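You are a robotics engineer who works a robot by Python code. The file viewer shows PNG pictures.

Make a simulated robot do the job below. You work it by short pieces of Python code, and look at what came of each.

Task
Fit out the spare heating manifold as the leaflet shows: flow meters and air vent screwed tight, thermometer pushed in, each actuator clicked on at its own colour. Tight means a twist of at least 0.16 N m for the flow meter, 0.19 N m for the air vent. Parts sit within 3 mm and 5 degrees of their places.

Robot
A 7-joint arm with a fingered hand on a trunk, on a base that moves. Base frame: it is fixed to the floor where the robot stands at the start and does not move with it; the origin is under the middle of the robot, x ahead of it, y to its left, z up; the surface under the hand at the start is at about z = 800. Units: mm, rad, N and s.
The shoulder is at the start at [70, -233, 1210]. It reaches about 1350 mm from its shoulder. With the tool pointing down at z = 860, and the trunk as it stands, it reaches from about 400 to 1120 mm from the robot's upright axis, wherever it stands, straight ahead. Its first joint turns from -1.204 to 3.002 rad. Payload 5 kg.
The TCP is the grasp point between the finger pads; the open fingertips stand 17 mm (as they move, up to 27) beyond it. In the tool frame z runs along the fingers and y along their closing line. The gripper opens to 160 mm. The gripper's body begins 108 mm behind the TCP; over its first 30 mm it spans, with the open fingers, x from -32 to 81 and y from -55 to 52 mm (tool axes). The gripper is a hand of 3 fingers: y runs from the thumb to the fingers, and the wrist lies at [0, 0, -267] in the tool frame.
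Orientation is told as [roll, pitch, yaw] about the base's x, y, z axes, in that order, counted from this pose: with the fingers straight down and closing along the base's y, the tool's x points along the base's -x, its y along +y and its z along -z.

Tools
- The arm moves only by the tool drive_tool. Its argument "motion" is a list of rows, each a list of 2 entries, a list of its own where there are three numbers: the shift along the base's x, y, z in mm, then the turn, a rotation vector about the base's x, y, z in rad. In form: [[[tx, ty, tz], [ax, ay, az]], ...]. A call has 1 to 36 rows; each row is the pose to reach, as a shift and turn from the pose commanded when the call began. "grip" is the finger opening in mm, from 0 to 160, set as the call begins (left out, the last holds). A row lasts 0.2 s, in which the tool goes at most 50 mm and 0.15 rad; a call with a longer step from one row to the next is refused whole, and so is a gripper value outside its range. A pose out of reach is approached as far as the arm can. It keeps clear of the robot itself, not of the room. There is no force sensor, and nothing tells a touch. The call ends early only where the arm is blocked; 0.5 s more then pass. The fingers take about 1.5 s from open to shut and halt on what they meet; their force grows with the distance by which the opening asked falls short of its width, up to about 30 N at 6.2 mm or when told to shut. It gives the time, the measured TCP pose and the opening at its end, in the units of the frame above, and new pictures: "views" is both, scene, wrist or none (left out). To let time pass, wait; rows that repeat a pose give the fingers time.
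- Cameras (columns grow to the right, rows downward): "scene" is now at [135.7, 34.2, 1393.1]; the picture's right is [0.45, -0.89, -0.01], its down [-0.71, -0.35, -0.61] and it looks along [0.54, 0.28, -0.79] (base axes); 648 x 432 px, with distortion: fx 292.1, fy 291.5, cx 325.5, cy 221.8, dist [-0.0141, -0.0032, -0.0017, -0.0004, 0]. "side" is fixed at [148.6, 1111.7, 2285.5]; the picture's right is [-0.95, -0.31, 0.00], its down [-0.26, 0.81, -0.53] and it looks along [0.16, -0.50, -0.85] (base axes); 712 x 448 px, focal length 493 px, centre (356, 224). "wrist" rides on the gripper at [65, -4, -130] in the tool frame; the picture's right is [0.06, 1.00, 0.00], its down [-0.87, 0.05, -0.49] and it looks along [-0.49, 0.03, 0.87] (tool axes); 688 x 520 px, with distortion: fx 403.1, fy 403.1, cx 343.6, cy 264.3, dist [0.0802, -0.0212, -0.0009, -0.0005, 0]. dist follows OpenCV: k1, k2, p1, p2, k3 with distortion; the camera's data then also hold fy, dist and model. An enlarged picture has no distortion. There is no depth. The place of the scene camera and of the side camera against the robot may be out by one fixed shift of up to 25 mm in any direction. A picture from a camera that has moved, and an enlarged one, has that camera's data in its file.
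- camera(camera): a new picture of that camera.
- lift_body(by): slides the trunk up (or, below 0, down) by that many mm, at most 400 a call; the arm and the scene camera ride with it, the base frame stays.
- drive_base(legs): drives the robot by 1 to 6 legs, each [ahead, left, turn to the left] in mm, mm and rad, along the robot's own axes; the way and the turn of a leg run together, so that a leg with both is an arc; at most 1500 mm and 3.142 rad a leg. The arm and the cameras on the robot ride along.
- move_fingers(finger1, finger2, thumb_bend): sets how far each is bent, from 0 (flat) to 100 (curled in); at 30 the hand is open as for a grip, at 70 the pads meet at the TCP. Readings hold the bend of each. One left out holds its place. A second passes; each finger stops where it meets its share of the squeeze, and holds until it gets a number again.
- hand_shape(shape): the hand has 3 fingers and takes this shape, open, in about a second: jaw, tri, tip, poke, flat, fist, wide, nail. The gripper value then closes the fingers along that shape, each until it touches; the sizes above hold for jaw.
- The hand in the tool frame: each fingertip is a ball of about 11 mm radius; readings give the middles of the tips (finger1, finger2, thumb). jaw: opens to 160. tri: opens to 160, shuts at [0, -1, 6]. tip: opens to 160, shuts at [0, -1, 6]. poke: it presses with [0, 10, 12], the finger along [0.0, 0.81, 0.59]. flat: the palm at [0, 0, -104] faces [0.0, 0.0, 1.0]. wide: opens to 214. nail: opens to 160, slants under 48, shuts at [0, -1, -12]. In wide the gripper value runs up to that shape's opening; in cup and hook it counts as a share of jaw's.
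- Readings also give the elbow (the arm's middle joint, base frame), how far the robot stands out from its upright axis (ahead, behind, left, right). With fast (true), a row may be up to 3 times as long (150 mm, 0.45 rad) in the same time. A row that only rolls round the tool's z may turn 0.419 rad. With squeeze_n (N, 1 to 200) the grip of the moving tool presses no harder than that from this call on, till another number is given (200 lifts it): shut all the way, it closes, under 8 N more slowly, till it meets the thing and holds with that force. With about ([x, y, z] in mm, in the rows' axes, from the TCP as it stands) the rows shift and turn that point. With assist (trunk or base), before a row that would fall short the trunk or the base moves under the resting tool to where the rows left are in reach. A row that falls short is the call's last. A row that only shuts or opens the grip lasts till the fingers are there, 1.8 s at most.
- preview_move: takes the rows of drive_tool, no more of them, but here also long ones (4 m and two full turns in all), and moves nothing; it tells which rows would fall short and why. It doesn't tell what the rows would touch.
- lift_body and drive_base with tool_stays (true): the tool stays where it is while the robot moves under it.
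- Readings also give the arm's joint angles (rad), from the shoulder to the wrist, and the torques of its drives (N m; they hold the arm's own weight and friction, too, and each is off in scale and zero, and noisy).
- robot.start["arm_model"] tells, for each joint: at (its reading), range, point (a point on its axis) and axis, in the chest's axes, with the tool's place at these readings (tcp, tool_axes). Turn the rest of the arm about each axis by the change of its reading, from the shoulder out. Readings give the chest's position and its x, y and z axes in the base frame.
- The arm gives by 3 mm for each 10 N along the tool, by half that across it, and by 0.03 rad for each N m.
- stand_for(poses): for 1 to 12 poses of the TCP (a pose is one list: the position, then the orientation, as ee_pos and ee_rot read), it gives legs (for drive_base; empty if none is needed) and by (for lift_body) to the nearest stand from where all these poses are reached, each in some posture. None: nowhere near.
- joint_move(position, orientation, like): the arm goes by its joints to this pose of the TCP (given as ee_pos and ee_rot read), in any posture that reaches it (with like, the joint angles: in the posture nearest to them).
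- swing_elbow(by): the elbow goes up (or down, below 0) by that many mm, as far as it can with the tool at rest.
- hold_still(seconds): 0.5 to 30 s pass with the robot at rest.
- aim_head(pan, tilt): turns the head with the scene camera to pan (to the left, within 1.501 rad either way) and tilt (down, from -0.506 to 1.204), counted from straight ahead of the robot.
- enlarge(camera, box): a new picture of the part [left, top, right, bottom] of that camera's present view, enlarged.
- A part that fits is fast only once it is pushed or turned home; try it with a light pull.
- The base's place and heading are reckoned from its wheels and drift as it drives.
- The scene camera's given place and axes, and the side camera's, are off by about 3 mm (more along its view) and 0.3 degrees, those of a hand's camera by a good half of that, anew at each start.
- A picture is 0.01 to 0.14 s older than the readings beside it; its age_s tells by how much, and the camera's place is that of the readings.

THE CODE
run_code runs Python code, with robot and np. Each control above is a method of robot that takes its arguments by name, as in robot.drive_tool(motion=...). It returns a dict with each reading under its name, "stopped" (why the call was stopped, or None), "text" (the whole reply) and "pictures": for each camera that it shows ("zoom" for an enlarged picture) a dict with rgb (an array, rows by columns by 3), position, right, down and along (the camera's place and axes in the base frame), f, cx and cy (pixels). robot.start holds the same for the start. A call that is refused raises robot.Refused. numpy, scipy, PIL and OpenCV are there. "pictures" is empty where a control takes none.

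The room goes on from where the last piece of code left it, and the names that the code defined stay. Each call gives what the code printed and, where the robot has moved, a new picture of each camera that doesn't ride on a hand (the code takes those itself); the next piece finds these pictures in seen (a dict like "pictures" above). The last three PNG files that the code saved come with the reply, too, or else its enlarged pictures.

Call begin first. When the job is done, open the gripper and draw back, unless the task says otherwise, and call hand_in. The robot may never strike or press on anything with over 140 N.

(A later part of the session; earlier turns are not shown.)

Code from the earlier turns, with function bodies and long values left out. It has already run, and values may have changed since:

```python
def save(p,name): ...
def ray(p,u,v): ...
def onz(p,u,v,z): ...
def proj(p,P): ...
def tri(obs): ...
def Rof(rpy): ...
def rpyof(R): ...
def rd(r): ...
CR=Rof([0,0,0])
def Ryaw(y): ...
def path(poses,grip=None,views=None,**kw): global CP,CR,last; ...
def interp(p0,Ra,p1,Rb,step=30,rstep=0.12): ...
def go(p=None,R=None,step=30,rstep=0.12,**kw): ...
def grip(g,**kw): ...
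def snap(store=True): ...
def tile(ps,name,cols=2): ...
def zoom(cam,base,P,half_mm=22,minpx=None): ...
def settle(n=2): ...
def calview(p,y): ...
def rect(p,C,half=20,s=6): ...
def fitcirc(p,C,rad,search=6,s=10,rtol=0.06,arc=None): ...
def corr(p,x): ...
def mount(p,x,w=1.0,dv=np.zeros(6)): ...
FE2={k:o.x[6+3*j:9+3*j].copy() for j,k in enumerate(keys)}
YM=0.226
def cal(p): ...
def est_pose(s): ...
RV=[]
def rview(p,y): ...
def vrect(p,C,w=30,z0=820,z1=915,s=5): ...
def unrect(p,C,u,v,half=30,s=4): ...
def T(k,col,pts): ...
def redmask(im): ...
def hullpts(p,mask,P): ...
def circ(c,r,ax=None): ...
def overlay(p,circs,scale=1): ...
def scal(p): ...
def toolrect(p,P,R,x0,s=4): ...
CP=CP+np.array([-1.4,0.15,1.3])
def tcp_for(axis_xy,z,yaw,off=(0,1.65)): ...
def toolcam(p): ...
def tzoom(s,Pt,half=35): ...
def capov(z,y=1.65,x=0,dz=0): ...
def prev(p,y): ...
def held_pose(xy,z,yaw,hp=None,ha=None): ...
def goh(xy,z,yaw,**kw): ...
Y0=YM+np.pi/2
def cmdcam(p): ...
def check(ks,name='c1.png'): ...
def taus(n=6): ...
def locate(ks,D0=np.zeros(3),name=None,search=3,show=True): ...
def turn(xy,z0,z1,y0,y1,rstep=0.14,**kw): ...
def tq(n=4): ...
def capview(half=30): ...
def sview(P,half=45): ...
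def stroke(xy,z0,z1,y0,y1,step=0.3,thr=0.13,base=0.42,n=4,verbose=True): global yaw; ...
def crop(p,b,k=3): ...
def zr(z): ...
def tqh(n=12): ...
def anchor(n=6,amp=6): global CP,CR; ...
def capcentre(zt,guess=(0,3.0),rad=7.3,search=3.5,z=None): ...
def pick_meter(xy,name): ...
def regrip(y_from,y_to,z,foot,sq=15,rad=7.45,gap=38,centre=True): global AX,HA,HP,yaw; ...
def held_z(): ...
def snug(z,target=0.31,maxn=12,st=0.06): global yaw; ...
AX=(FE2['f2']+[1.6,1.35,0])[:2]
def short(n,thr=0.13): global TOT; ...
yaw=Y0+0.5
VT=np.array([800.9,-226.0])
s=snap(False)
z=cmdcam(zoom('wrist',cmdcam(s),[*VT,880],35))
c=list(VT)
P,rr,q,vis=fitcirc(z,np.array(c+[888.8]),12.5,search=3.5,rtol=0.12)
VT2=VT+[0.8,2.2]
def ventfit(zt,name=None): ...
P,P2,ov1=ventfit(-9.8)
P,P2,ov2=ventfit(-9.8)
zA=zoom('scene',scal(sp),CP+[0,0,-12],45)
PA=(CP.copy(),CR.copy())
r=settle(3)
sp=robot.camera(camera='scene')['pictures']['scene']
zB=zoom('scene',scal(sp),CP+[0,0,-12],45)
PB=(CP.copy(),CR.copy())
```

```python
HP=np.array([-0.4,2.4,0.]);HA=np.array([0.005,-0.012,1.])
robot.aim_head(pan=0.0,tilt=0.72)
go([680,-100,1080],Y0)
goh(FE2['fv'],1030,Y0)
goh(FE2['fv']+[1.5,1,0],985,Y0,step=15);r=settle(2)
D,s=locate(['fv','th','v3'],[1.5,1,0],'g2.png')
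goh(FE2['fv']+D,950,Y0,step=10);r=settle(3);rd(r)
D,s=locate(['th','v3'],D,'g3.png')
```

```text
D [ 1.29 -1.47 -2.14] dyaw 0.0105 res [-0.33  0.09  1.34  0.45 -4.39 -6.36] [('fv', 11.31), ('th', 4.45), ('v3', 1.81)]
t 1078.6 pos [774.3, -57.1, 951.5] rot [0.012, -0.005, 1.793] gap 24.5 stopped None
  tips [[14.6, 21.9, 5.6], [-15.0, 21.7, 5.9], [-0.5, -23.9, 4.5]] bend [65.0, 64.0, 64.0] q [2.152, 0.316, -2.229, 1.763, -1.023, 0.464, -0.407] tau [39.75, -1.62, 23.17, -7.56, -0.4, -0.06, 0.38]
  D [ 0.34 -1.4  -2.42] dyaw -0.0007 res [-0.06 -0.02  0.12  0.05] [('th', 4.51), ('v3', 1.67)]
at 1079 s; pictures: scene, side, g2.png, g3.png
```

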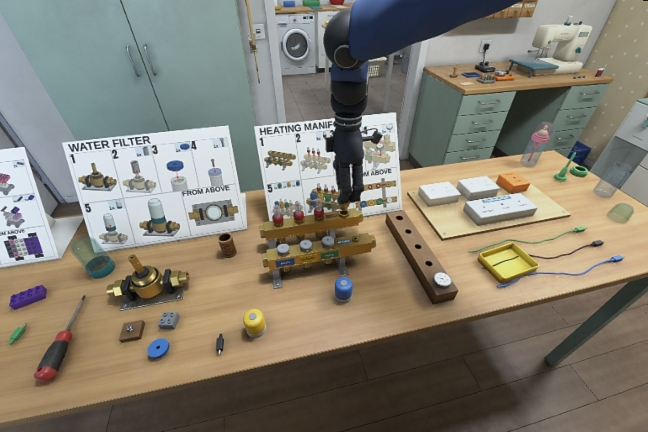

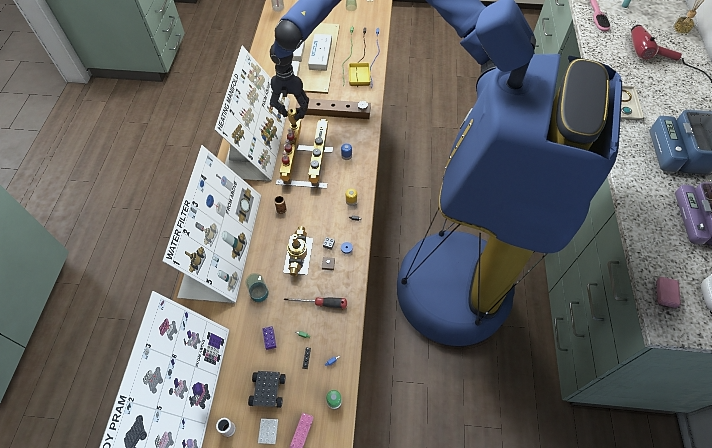

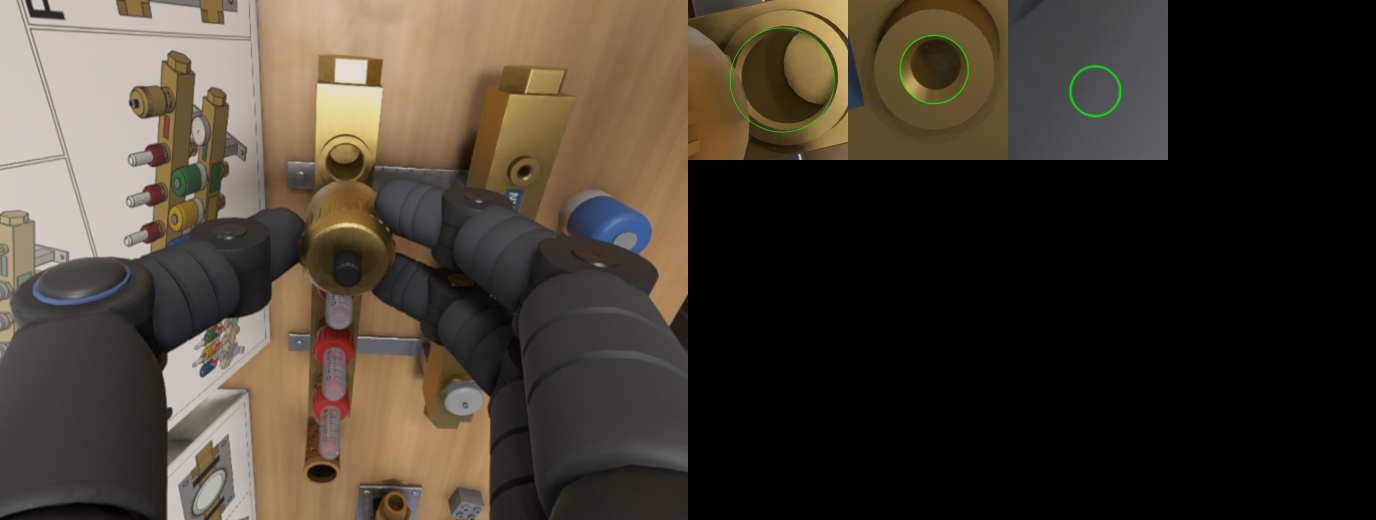

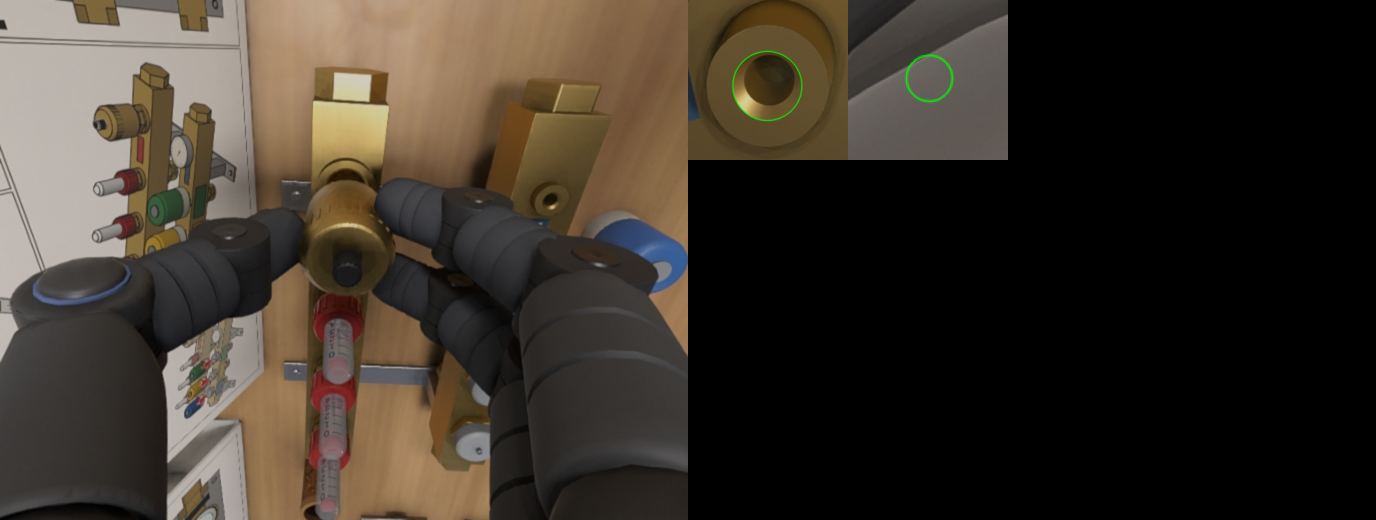

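```python
D,s=locate(['th','fv','v1'],[0.8,-1.4,-1.5],'g4.png',search=2)
z=tzoom(s,[0,2,50],25)
Pt=CR.T@(FE2['fv']+D-CP);print('port in tool frame',Pt)
save({'rgb':overlay(z,[circ(Pt,11.35),circ(Pt,15.3),circ(HP+HA*50,9.8),circ(HP+HA*29,16.7)])},'g5.png')
```

```text
D [ 0.9  -1.32 -1.38] dyaw 0.0026 res [ 0.39 -0.23 -0.09  0.38 -0.67 -0.28] [('th', 4.5), ('fv', 11.38), ('v1', 1.72)]
port in tool frame [-0.33  2.01 61.24]
at 1079 s; pictures: g4.png, g5.png
```

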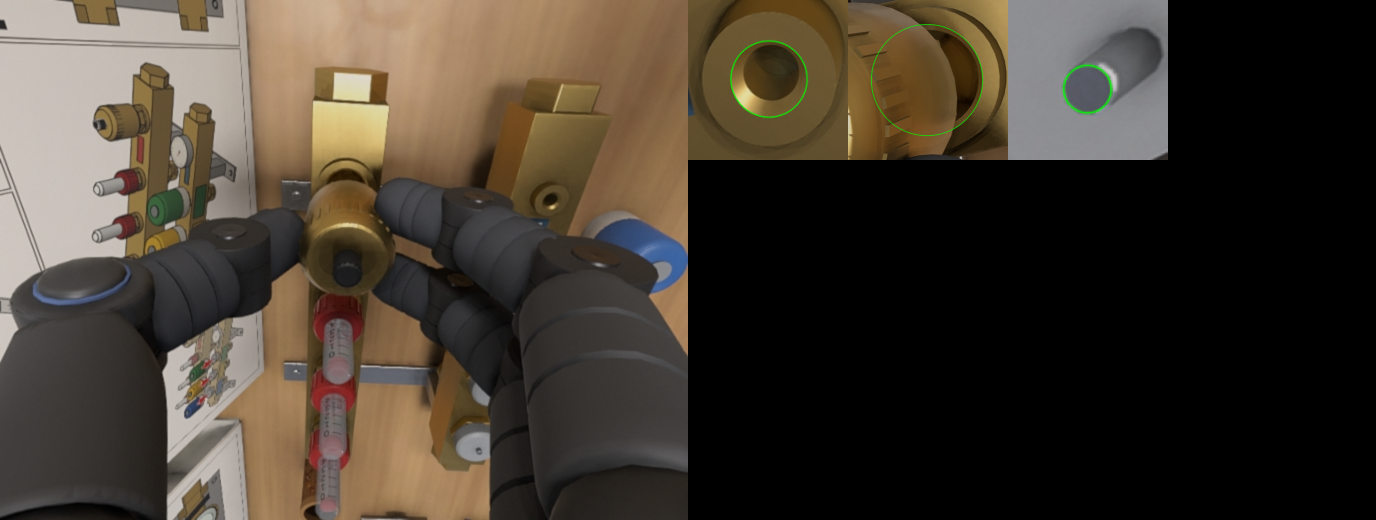

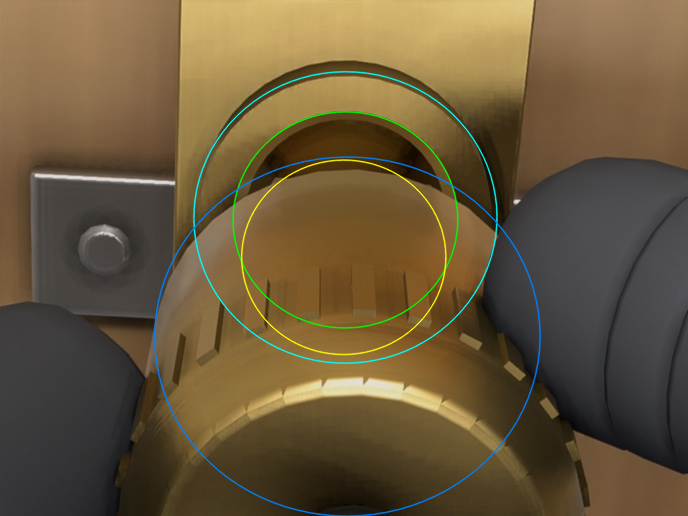

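```python
D1=np.array([0.9,-1.32,-1.38])
goh(FE2['fv']+D1,943.5,Y0,step=4);r=settle(3);rd(r)
D,s=locate(['th','fv','v1'],D1,search=2)
v=sview(FE2['fv']+[0,0,10],30)
im=vrect(v,FE2['fv'],25,870,915,14)
im=(255*(im/255.)**0.75).astype(np.uint8)
tile([im,v],'g6.png')
```

```text
t 1080.1 pos [774.0, -57.8, 944.7] rot [0.012, -0.005, 1.793] gap 24.5 stopped None
  tips [[14.6, 21.9, 5.6], [-15.0, 21.7, 5.9], [-0.5, -23.9, 4.5]] bend [65.0, 64.0, 64.0] q [2.115, 0.335, -2.185, 1.759, -1.068, 0.435, -0.421] tau [39.87, -1.77, 24.08, -6.86, -0.24, -0.2, 0.42]
  D [ 1.25 -1.46 -1.43] dyaw 0.0007 res [ 0.56 -0.83 -0.04  1.19 -2.03 -0.26] [('th', 4.5), ('fv', 11.1), ('v1', 1.73)]
at 1080 s; pictures: scene, side, g6.png
```

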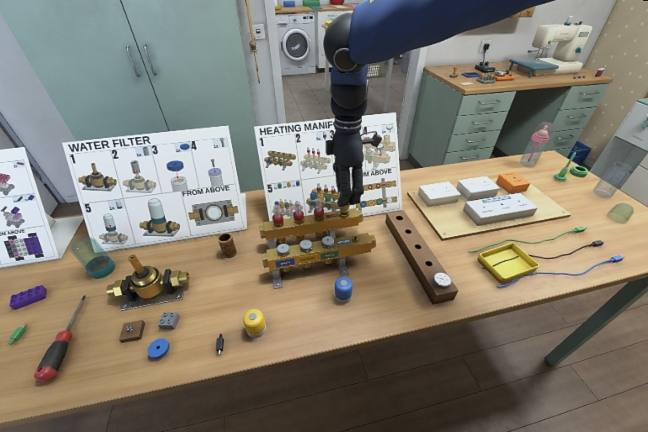

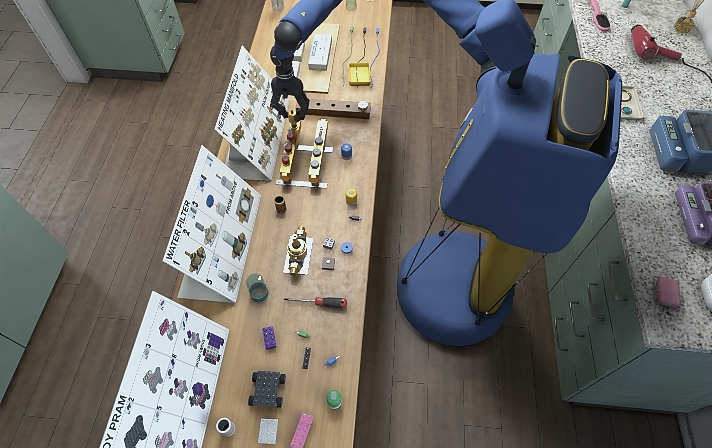

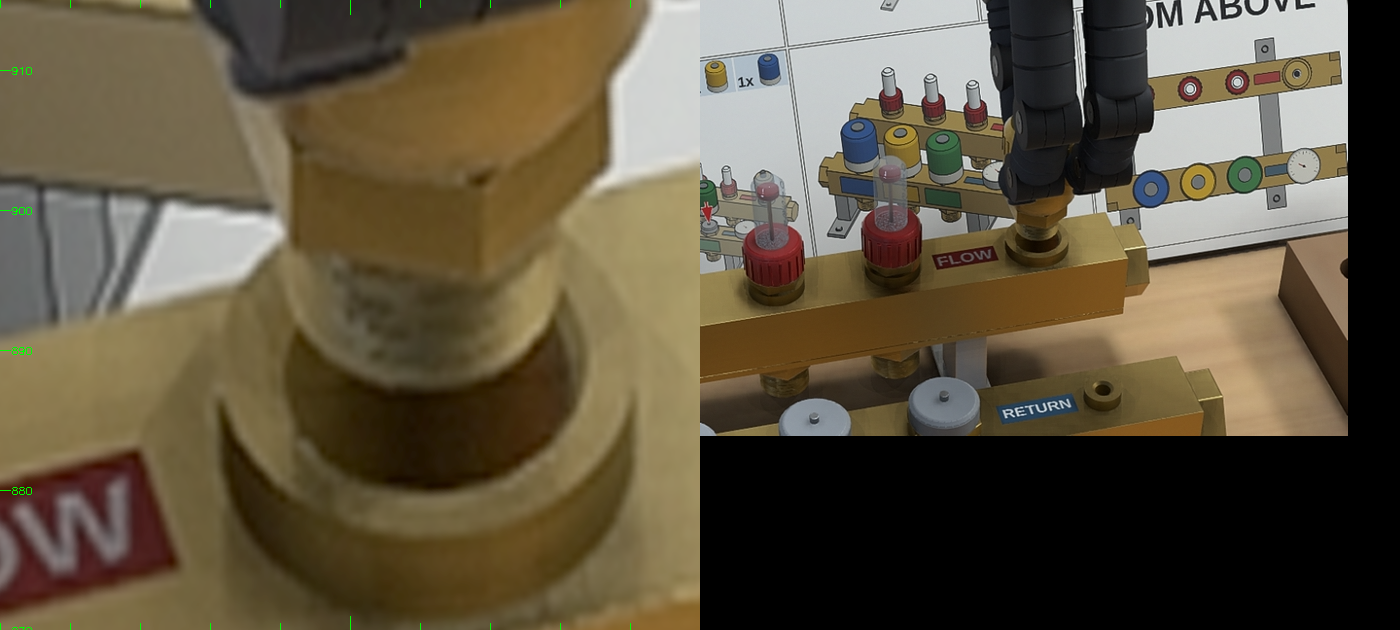

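```python
D1=np.array([1.1,-1.5,-1.4])
for zz in [938,935,933,931.5,930]:
    goh(FE2['fv']+D1,zz,Y0,step=3); r=settle(2)
    t=tq(4);print(zz,r['ee_pos'],r['finger_gap'],t)
    D,s=locate(['th','v1'],D1,search=2)
    if D[2]<-2.8 and t[0]<38.5: break
v=sview(FE2['fv']+[0,0,10],30)
im=vrect(v,FE2['fv'],25,870,915,14)
im=(255*(im/255.)**0.75).astype(np.uint8)
P,P2,ov=ventfit(-9.8)
tile([im,ov],'g7.png')
```

```text
938 [773.8, -58.4, 938.8] 24.5 [40.34 -1.84 23.7  -7.2  -0.34 -0.33  0.39]
  D [ 0.95 -1.36 -1.57] dyaw 0.002 res [ 0.06  0.02 -0.13 -0.03] [('th', 4.3), ('v1', 1.73)]
935 [772.9, -57.7, 935.1] 24.4 [40.06 -2.22 24.86 -6.86 -0.31 -0.13  0.4 ]
  D [ 1.37 -1.12 -0.86] dyaw 0.0031 res [ 0.09  0.03 -0.18 -0.07] [('th', 4.32), ('v1', 1.73)]
933 [773.0, -57.6, 934.8] 24.5 [38.02 -1.8  22.5  -6.63 -0.11 -0.39  0.45]
  D [ 0.93 -0.91 -2.71] dyaw 0.005 res [ 0.11  0.02 -0.23 -0.03] [('th', 4.29), ('v1', 1.97)]
931.5 [773.6, -58.6, 934.9] 25.3 [36.34 -2.49 20.66 -6.09 -0.09 -0.35  0.38]
  D [ 3.29 -2.39 -0.93] dyaw -0.0017 res [-0.06 -0.01  0.11  0.02] [('th', 4.43), ('v1', 1.78)]
930 [773.7, -58.6, 934.7] 25.7 [35.37 -3.16 20.09 -6.55  0.04 -0.39  0.36]
  D [ 2.92 -2.3  -2.23] dyaw -0.0011 res [-0.04 -0.02  0.08  0.05] [('th', 4.24), ('v1', 1.75)]
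top [-1.79  2.55 -9.8 ] 13.57 nipple [ -0.12   2.57 -20.3 ] 4.74
at 1091 s; pictures: scene, side, g7.png
```

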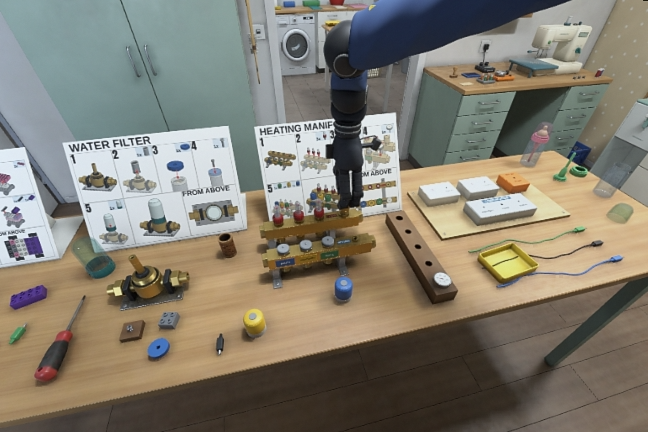

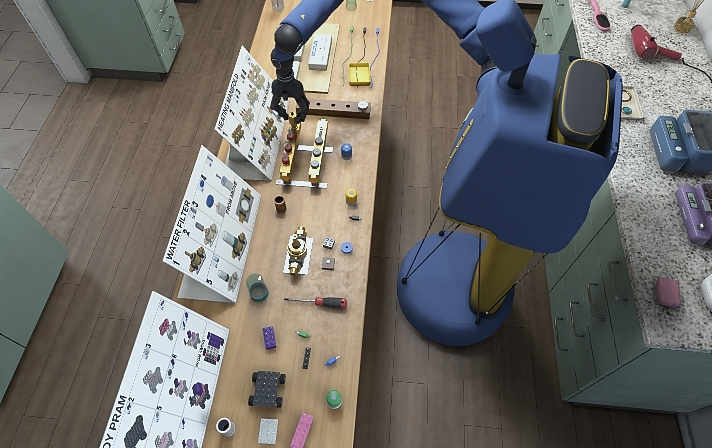

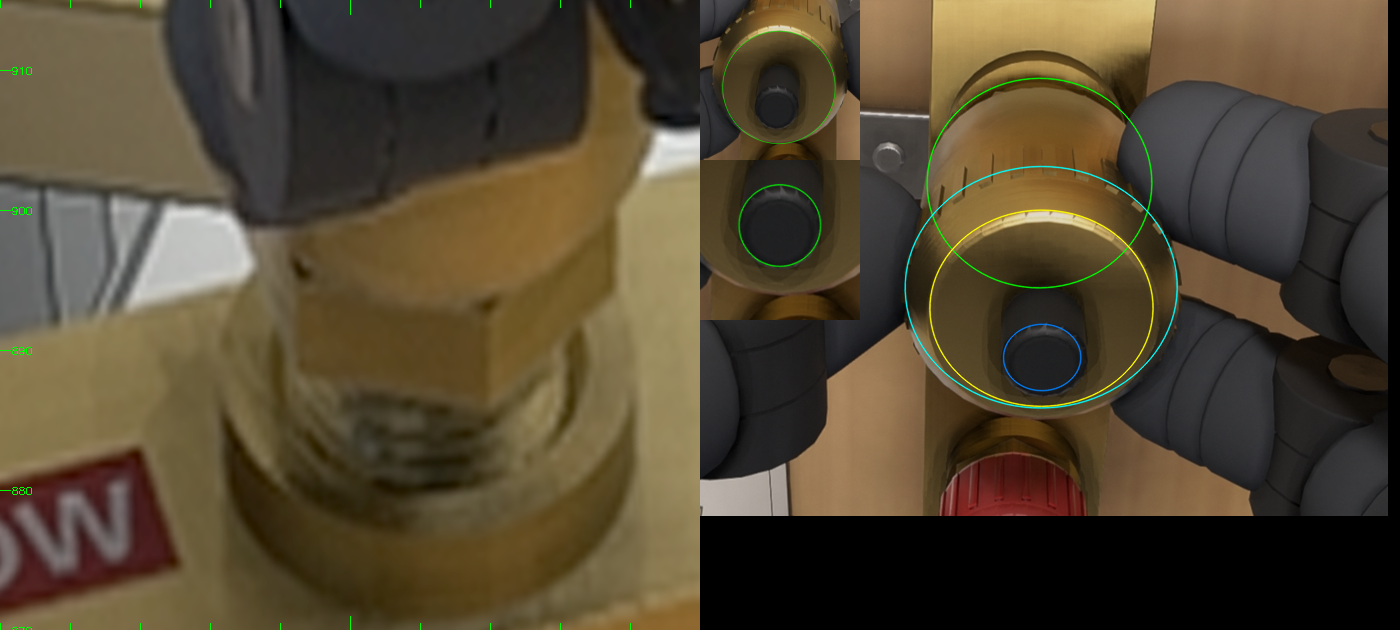

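```python
AX=(FE2['fv']+D1)[:2];yaw=Y0
turn(AX,930,932.3,yaw,yaw)
stroke(AX,932.3,932.0,Y0,0.9,step=0.45);TOT=Y0-0.9
P,P2,ov0=ventfit(-9.8)
def vregrip(y_to,z,top,sq=15):
    global AX,yaw,HP,HA
    zc=held_z();grip(46)
    HP=np.array([0,2.4,0.]);HA=np.array([0,0,1.])
    turn(AX,zc,z,yaw,y_to,rstep=0.25);yaw=y_to;r=settle(2)
    P,P2,ov=ventfit(r['ee_pos'][2]*0.5+0.5*(CP[2]+1)-top)
    d=(CR@np.array([P[0]+0.3,P[1]-2.4,0]))[:2];print(' shift',d,'pos err',np.array(r['ee_pos'])-CP)
    if 0.7<np.linalg.norm(d)<3 and abs(P[1]-P2[1])<0.8: AX=AX+0.6*d;turn(AX,z,z,yaw,yaw)
    grip(0,squeeze_n=sq);settle(1);return ov
ov1=vregrip(2.9,933,945)
sB=snap(False)
v0=sview(FE2['fv']+[0,0,25],30)
stroke(AX,933,932,2.9,0.9,step=0.7);TOT+=2
P,P2,ov2=ventfit(-9.8)
tile([ov0,ov1,ov2,v0],'g8.png')
```

```text
1.35 [773.6, -59.3, 935.0] 0.001 25.6 [36.93 -1.94 21.76 -6.11 -0.74 -0.4   0.44]
0.9 [773.0, -60.0, 933.9] -0.003 25.3 [37.63 -3.62 23.8  -5.61  0.19 -0.41  0.46]
top [-1.58  2.92 -9.8 ] 13.39 nipple [ -0.5    2.77 -20.3 ] 4.42
top [ -0.02   1.92 -11.6 ] 13.66 nipple [  0.43   1.9  -22.1 ] 3.93
 shift [0.39 0.4 ] pos err [ 0.73 -0.22 -0.2 ]
2.23 [774.1, -56.4, 932.8] 0.002 25.0 [40.85 -2.53 26.26 -6.57  0.1  -0.4   0.4 ]
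1.57 [773.5, -57.4, 933.6] -0.002 25.7 [41.22 -1.02 26.31 -6.06 -0.81 -0.38  0.41]
0.9 [773.6, -59.6, 933.6] -0.004 26.0 [40.81  0.94 24.64 -6.12 -2.41 -0.54  0.47]
top [-1.87  2.32 -9.8 ] 13.61 nipple [ -0.28   2.05 -20.3 ] 4.85
at 1111 s; pictures: scene, side, g8.png
```

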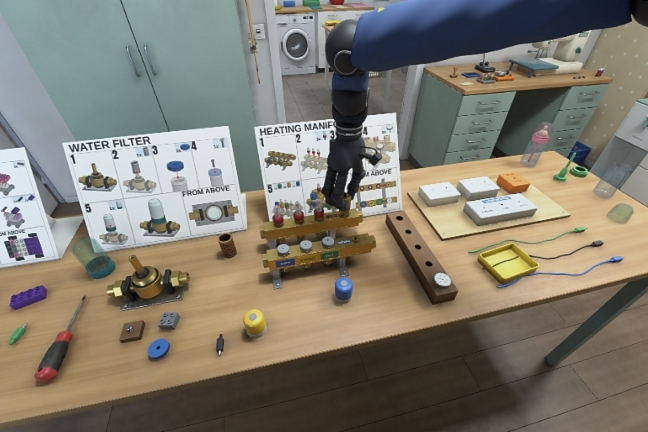

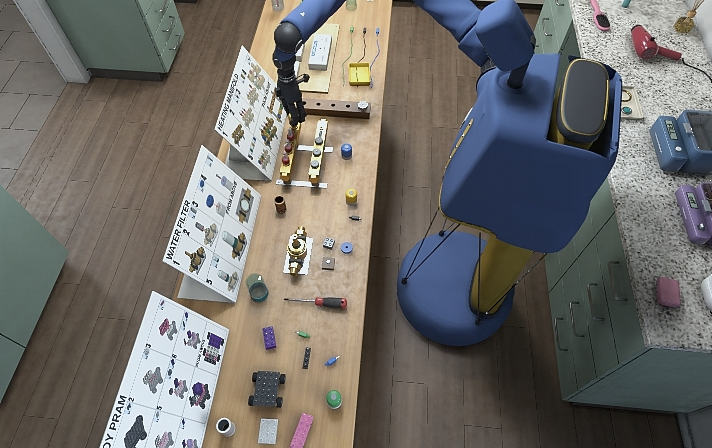

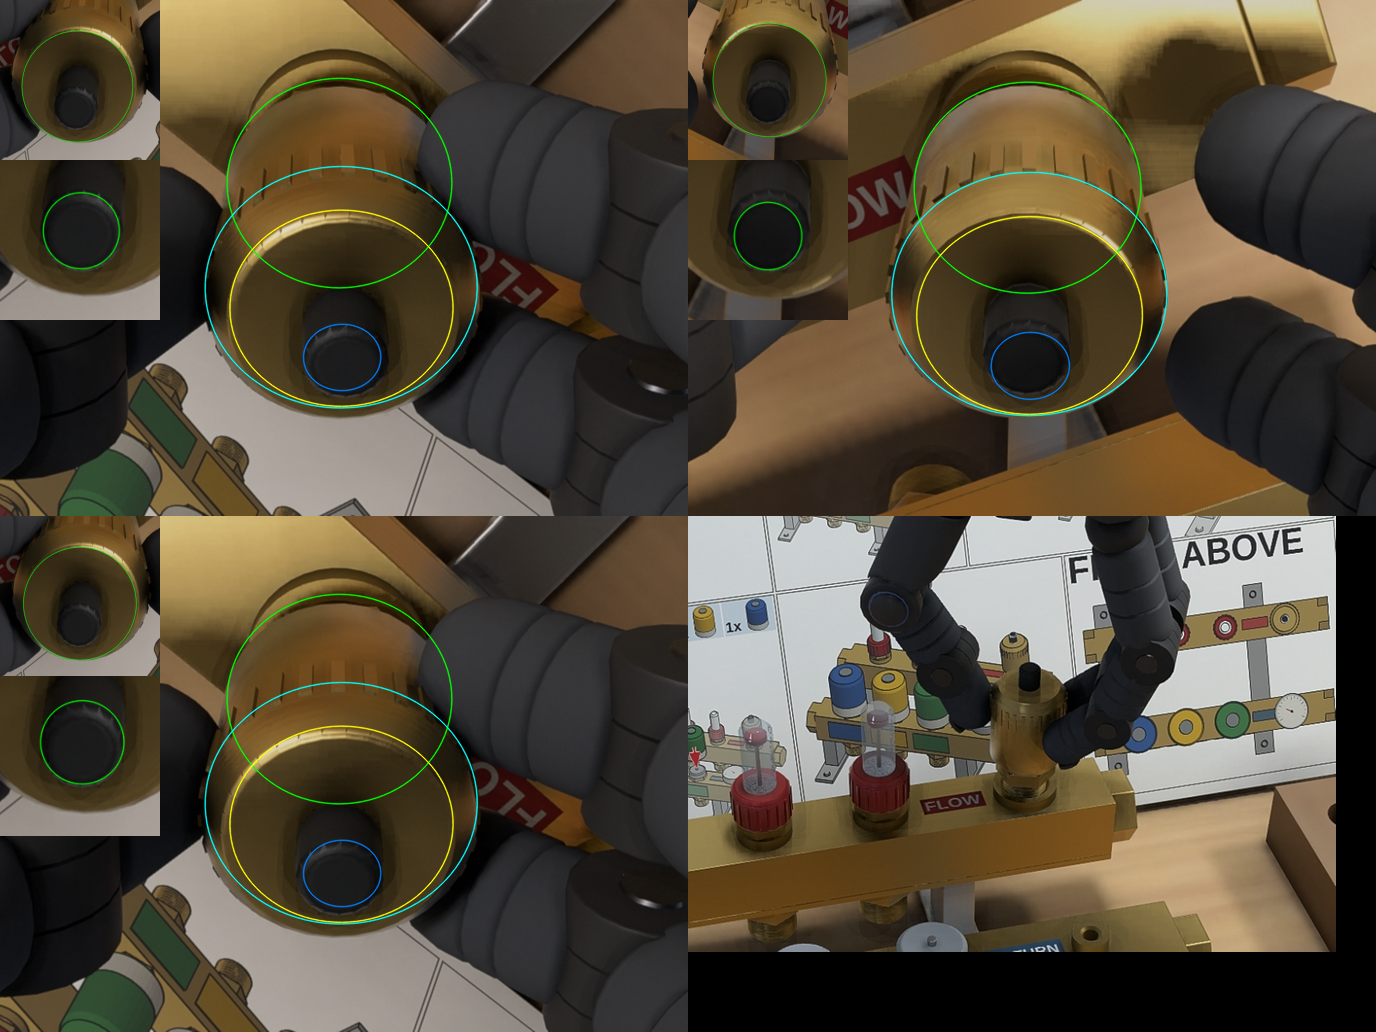

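```python
PITCH=1.4
def vstrokes(n,fine=19):
    global TOT
    for k in range(n):
        top=max(939,945.3-PITCH*TOT/6.283);z=top-11.5
        ov=vregrip(2.9,z,top)
        v=sview(FE2['fv']+[0,0,25],30) if k==n-1 else None
        hit=stroke(AX,z,z-1.1,2.9,0.9,step=1.0 if TOT<fine else 0.4,n=3);TOT+=2.9-yaw
        print('TOT',round(TOT,2),hit)
        if hit: break
    return v,hit
v1,hit=vstrokes(5)
tile([crop(v0,(150,120,420,330),2.5),crop(v1,(150,120,420,330),2.5)],'g9.png')
```

```text
top [  0.72   1.61 -10.48] 13.63 nipple [  1.15   1.6  -20.98] 3.93
 shift [1.18 0.53] pos err [1.23 0.48 1.05]
1.9 [773.3, -57.6, 932.9] 0.003 25.6 [39.68 -2.18 24.62 -6.53 -0.54 -0.44  0.43]
0.9 [773.5, -58.8, 933.6] 0.001 26.1 [40.09 -2.89 26.22 -5.79 -0.06 -0.59  0.38]
TOT 4.9 False
top [  0.54   2.58 -11.15] 13.56 nipple [  0.98   2.59 -21.65] 3.89
 shift [ 0.77 -0.38] pos err [ 1.22 -0.94 -0.31]
1.9 [773.7, -57.1, 931.8] 0.006 24.2 [41.57 -2.9  26.86 -6.61 -0.13 -0.37  0.36]
0.9 [772.9, -60.3, 932.9] -0.002 23.7 [40.6  -4.72 28.33 -7.24  2.05 -1.13  0.44]
TOT 6.9 False
top [  0.4    2.4  -10.68] 13.62 nipple [  0.81   2.4  -21.18] 3.9
 shift [ 0.68 -0.16] pos err [-0.84  0.79  0.64]
1.9 [775.3, -57.2, 932.7] 0.0 22.7 [39.54 -0.25 23.42 -6.63 -1.47 -0.87  0.46]
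0.9 [773.9, -60.3, 933.0] -0.001 22.8 [39.49  0.09 23.14 -6.29 -2.01 -0.78  0.35]
TOT 8.9 False
top [  0.04   1.44 -10.41] 13.58 nipple [  0.46   1.45 -20.91] 3.89
 shift [0.56 0.85] pos err [ 0.26 -0.41  1.18]
1.9 [774.5, -57.9, 932.2] -0.001 23.8 [40.   -1.6  24.74 -8.    0.01 -1.28  0.43]
0.9 [773.4, -59.8, 933.1] 0.004 23.8 [40.57 -2.94 26.76 -5.07  0.32 -0.48  0.48]
TOT 10.9 False
top [ -0.39   2.57 -10.09] 13.58 nipple [  0.07   2.61 -20.59] 3.9
 shift [-0.12 -0.14] pos err [-0.88  0.18  1.83]
1.9 [774.1, -57.4, 933.8] 0.004 26.0 [39.8  -3.54 27.04 -6.73  0.48 -0.38  0.41]
0.9 [773.5, -60.5, 931.3] -0.006 26.2 [40.38 -3.31 27.14 -7.17  1.22 -1.23  0.49]
TOT 12.9 False
at 1170 s; pictures: scene, side, g9.png
```

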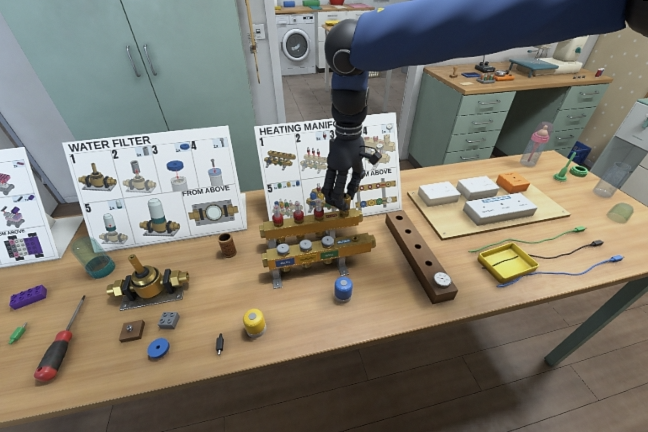

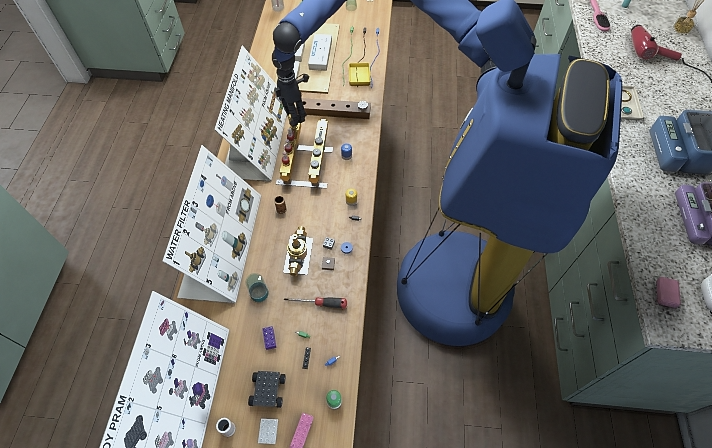

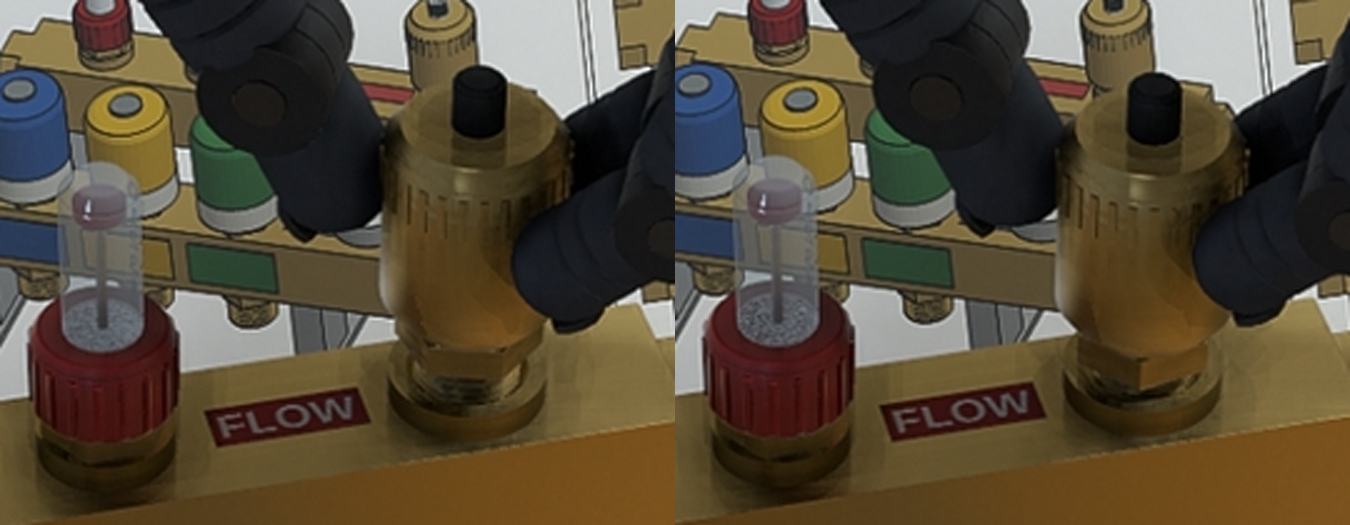

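```python
PITCH=1.5
v2,hit=vstrokes(8,fine=22)
print(hit,TOT,yaw)
v2=sview(FE2['fv']+[0,0,25],30)
tile([crop(v2,(150,120,420,330),2.5),capview(34)],'h2.png')
```

```text
top [ -0.34   2.14 -10.21] 13.66 nipple [  0.08   2.17 -20.71] 3.91
 shift [0.02 0.26] pos err [1.32 0.18 1.58]
1.9 [774.8, -57.1, 930.3] -0.001 23.9 [41.14 -0.78 25.96 -6.44 -0.45 -0.6   0.43]
0.9 [774.3, -59.8, 930.6] 0.0 23.6 [41.42 -2.59 28.34 -6.11  0.07 -0.69  0.34]
TOT 14.9 False
top [ -0.25   2.35 -10.57] 13.58 nipple [  0.19   2.36 -21.07] 3.9
 shift [0.06 0.04] pos err [ 0.42 -0.62  0.86]
1.9 [775.1, -57.9, 929.7] -0.004 24.3 [40.82 -3.92 28.62 -6.37  1.24 -0.32  0.46]
0.9 [775.1, -59.2, 931.4] -0.006 23.8 [41.65 -4.67 31.72 -6.92  2.45 -0.94  0.43]
TOT 16.9 False
top [ -0.67   1.89 -11.08] 13.54 nipple [ -0.17   1.89 -21.58] 3.87
 shift [-0.24  0.58] pos err [ 0.32 -0.62 -0.17]
1.9 [774.4, -58.1, 930.1] -0.001 24.1 [40.78 -4.34 28.56 -6.56  1.31 -0.37  0.37]
0.9 [772.8, -60.7, 930.9] -0.006 24.1 [41.94 -2.66 29.05 -7.18  1.02 -1.17  0.46]
TOT 18.9 False
top [ -0.43   1.58 -10.34] 13.53 nipple [  0.01   1.57 -20.84] 3.88
 shift [0.07 0.83] pos err [ 0.12 -0.72  1.31]
1.9 [775.6, -58.2, 929.9] -0.001 23.6 [39.28 -3.61 26.   -6.21  0.73 -0.21  0.38]
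0.9 [773.4, -60.5, 930.5] -0.003 23.5 [40.63 -4.68 30.23 -5.86  1.93 -0.16  0.42]
TOT 20.9 False
top [-0.31  2.2  -9.51] 13.63 nipple [  0.1    2.23 -20.01] 3.9
 shift [0.04 0.19] pos err [ 0.58 -1.22  2.99]
1.9 [774.4, -57.6, 929.9] -0.001 25.8 [41.41 -2.77 26.34 -8.02  0.58 -1.07  0.5 ]
0.9 [771.6, -59.1, 928.7] -0.003 26.1 [40.77 -2.49 27.25 -7.22  0.78 -1.43  0.45]
TOT 22.9 False
top [ -0.82   2.25 -10.47] 13.57 nipple [ -0.32   2.25 -20.97] 3.87
 shift [-0.47  0.27] pos err [ 1.98 -0.82  1.07]
2.5 [774.6, -55.4, 929.4] -0.002 22.7 [40.48 -0.59 22.64 -7.14 -1.72 -0.37  0.4 ]
2.1 [775.1, -58.5, 929.5] -0.002 22.7 [41.25 -3.35 26.84 -6.93  0.06 -0.25  0.46]
1.7 [775.1, -59.3, 928.1] -0.005 22.8 [40.12 -5.24 27.99 -5.81  1.42 -0.19  0.35]
1.3 [775.0, -60.7, 928.1] -0.008 22.7 [40.87 -5.66 30.77 -4.85  1.85 -0.08  0.47]
0.9 [773.9, -61.6, 928.7] 0.0 22.7 [41.61 -4.75 30.8  -6.83  2.31 -0.96  0.56]
TOT 24.9 True
True 24.8967963267949 0.8999999999999999
at 1246 s; pictures: scene, side, h2.png
```

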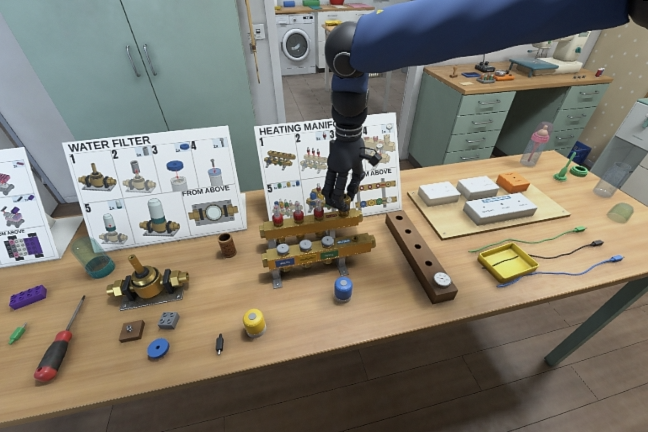

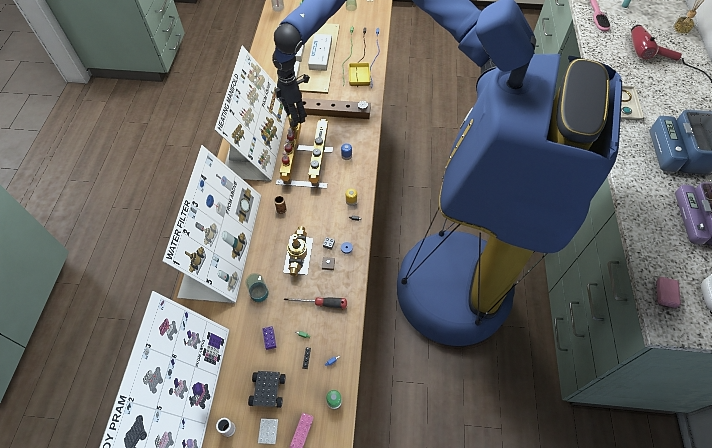

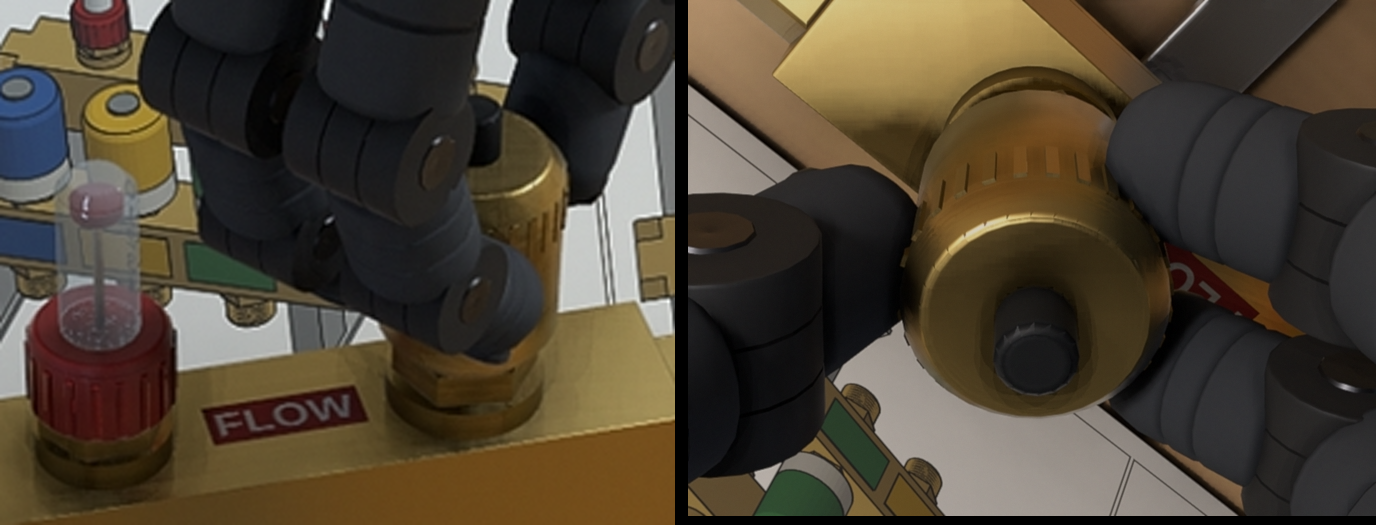

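```python
vregrip(2.4,927,939,sq=19)
ims=snug(927,target=0.36,maxn=18)
tile(ims,'h3.png')
```

```text
top [ -0.4    2.32 -10.5 ] 13.63 nipple [  0.57   2.23 -21.  ] 4.43
 shift [-0.02  0.13] pos err [-0.86 -0.66  2.  ]
2.34 0.182 24.4 [41.46 -0.72 25.53 -8.35 -0.08 -1.02  0.6 ]
2.28 0.151 24.7 [40.52 -1.86 25.57 -7.44 -0.22 -0.49  0.57]
2.22 0.195 24.7 [40.5  -1.32 25.45 -7.09 -0.22 -0.36  0.61]
2.16 0.212 24.8 [40.64 -1.47 25.91 -7.17 -0.08 -0.39  0.63]
2.1 0.242 24.8 [40.6  -1.6  25.56 -6.61 -0.15 -0.3   0.66]
2.04 0.322 24.7 [40.61 -1.57 26.41 -7.    0.12 -0.45  0.74]
1.98 0.339 24.8 [41.43 -0.98 26.01 -7.26 -0.16 -0.65  0.76]
1.92 0.332 24.8 [41.29 -1.27 26.47 -7.9   0.04 -0.97  0.75]
1.86 0.34 25.0 [40.94 -2.74 27.87 -6.4   0.71 -0.14  0.76]
1.8 0.264 25.0 [40.61 -3.62 28.51 -6.27  1.09 -0.16  0.68]
1.74 0.307 24.6 [40.12 -5.23 29.43 -6.37  2.   -0.13  0.73]
1.68 0.423 24.7 [40.52 -6.4  31.87 -6.77  3.31 -0.15  0.84]
final 0.3691666666666666
at 1293 s; pictures: scene, side, h3.png
```

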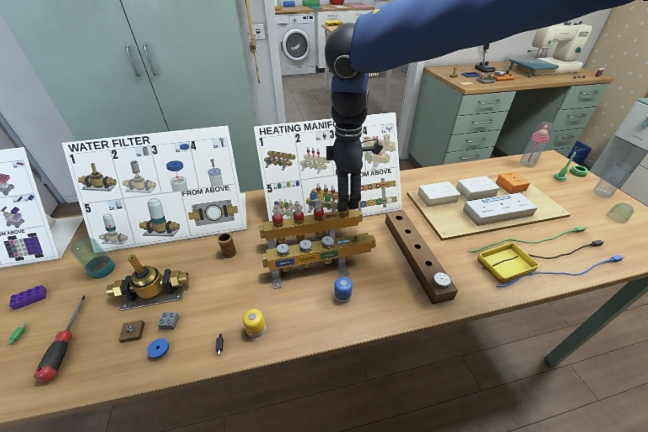

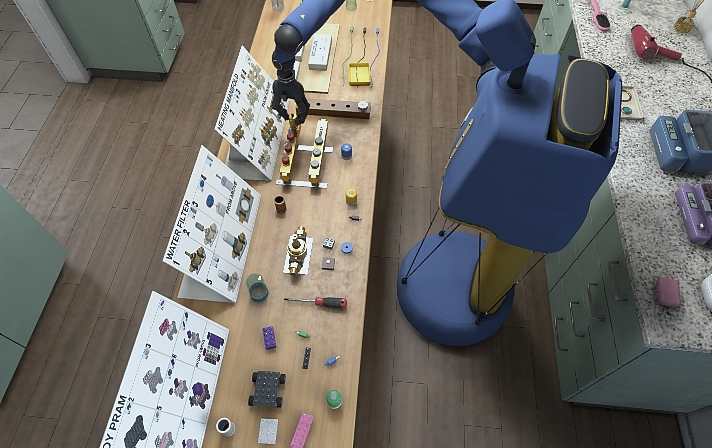

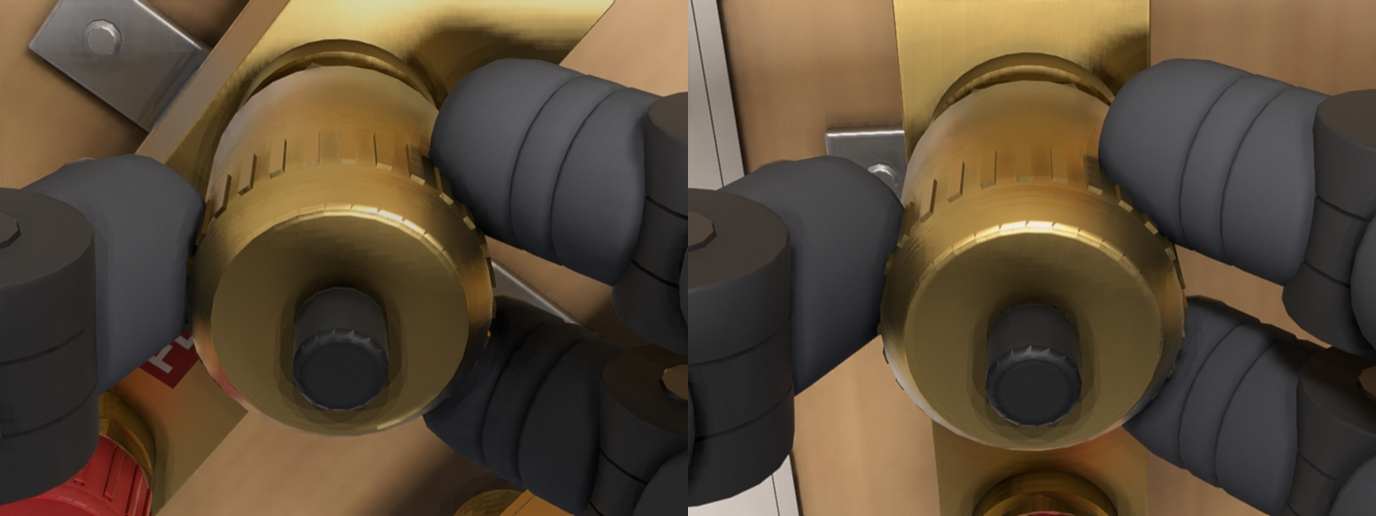

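```python
grip(46);settle(1);print('free',tq(8))
go(CP+[0,0,80],step=15)
go([650,-180,1020],0.8)
anchor(6)
HP=np.array([0,2.0,0.]);HA=np.array([0,0,1.])
TM=np.array([569.9,-278.9])
goh(TM,980,YM)
goh(TM,900,YM,grip=48,step=15);r=settle(3);rd(r);print(CP)
s=snap(False); z=cmdcam(zoom('wrist',cmdcam(s),[*TM,853.5],35))
c=list(TM)
P,rr,q,vis=fitcirc(z,np.array(c+[853.7]),17.8,search=3.5,rtol=0.05);print(P-(c+[853.7]),rr)
tile([s,overlay(z,[circ(c+[840],19.5),circ(c+[853.5],19.5)]),vis],'h4.png')
```

```text
free [39.6  -1.89 25.51 -6.   -0.35 -0.38  0.44]
anchor [ 0.77 -0.15  1.33] [0.59 0.74 0.47] [ 4.72 -0.18 -4.5 ]
t 1311.7 pos [569.5, -280.6, 900.2] rot [-0.006, 0.002, 0.231] gap 48.1 stopped None
  tips [[15.7, 34.0, 5.8], [-14.8, 34.8, 6.6], [0.1, -35.1, 5.0]] bend [58.0, 58.0, 58.0] q [2.135, 0.883, -2.161, 2.307, -1.25, 0.162, 1.115] tau [28.25, -14.74, 23.15, -3.98, -0.5, -0.43, 0.34]
[ 570.35 -280.85  900.  ]
[0.51 0.77 0.  ] 18.40086446148699
at 1312 s; pictures: scene, side, h4.png
```

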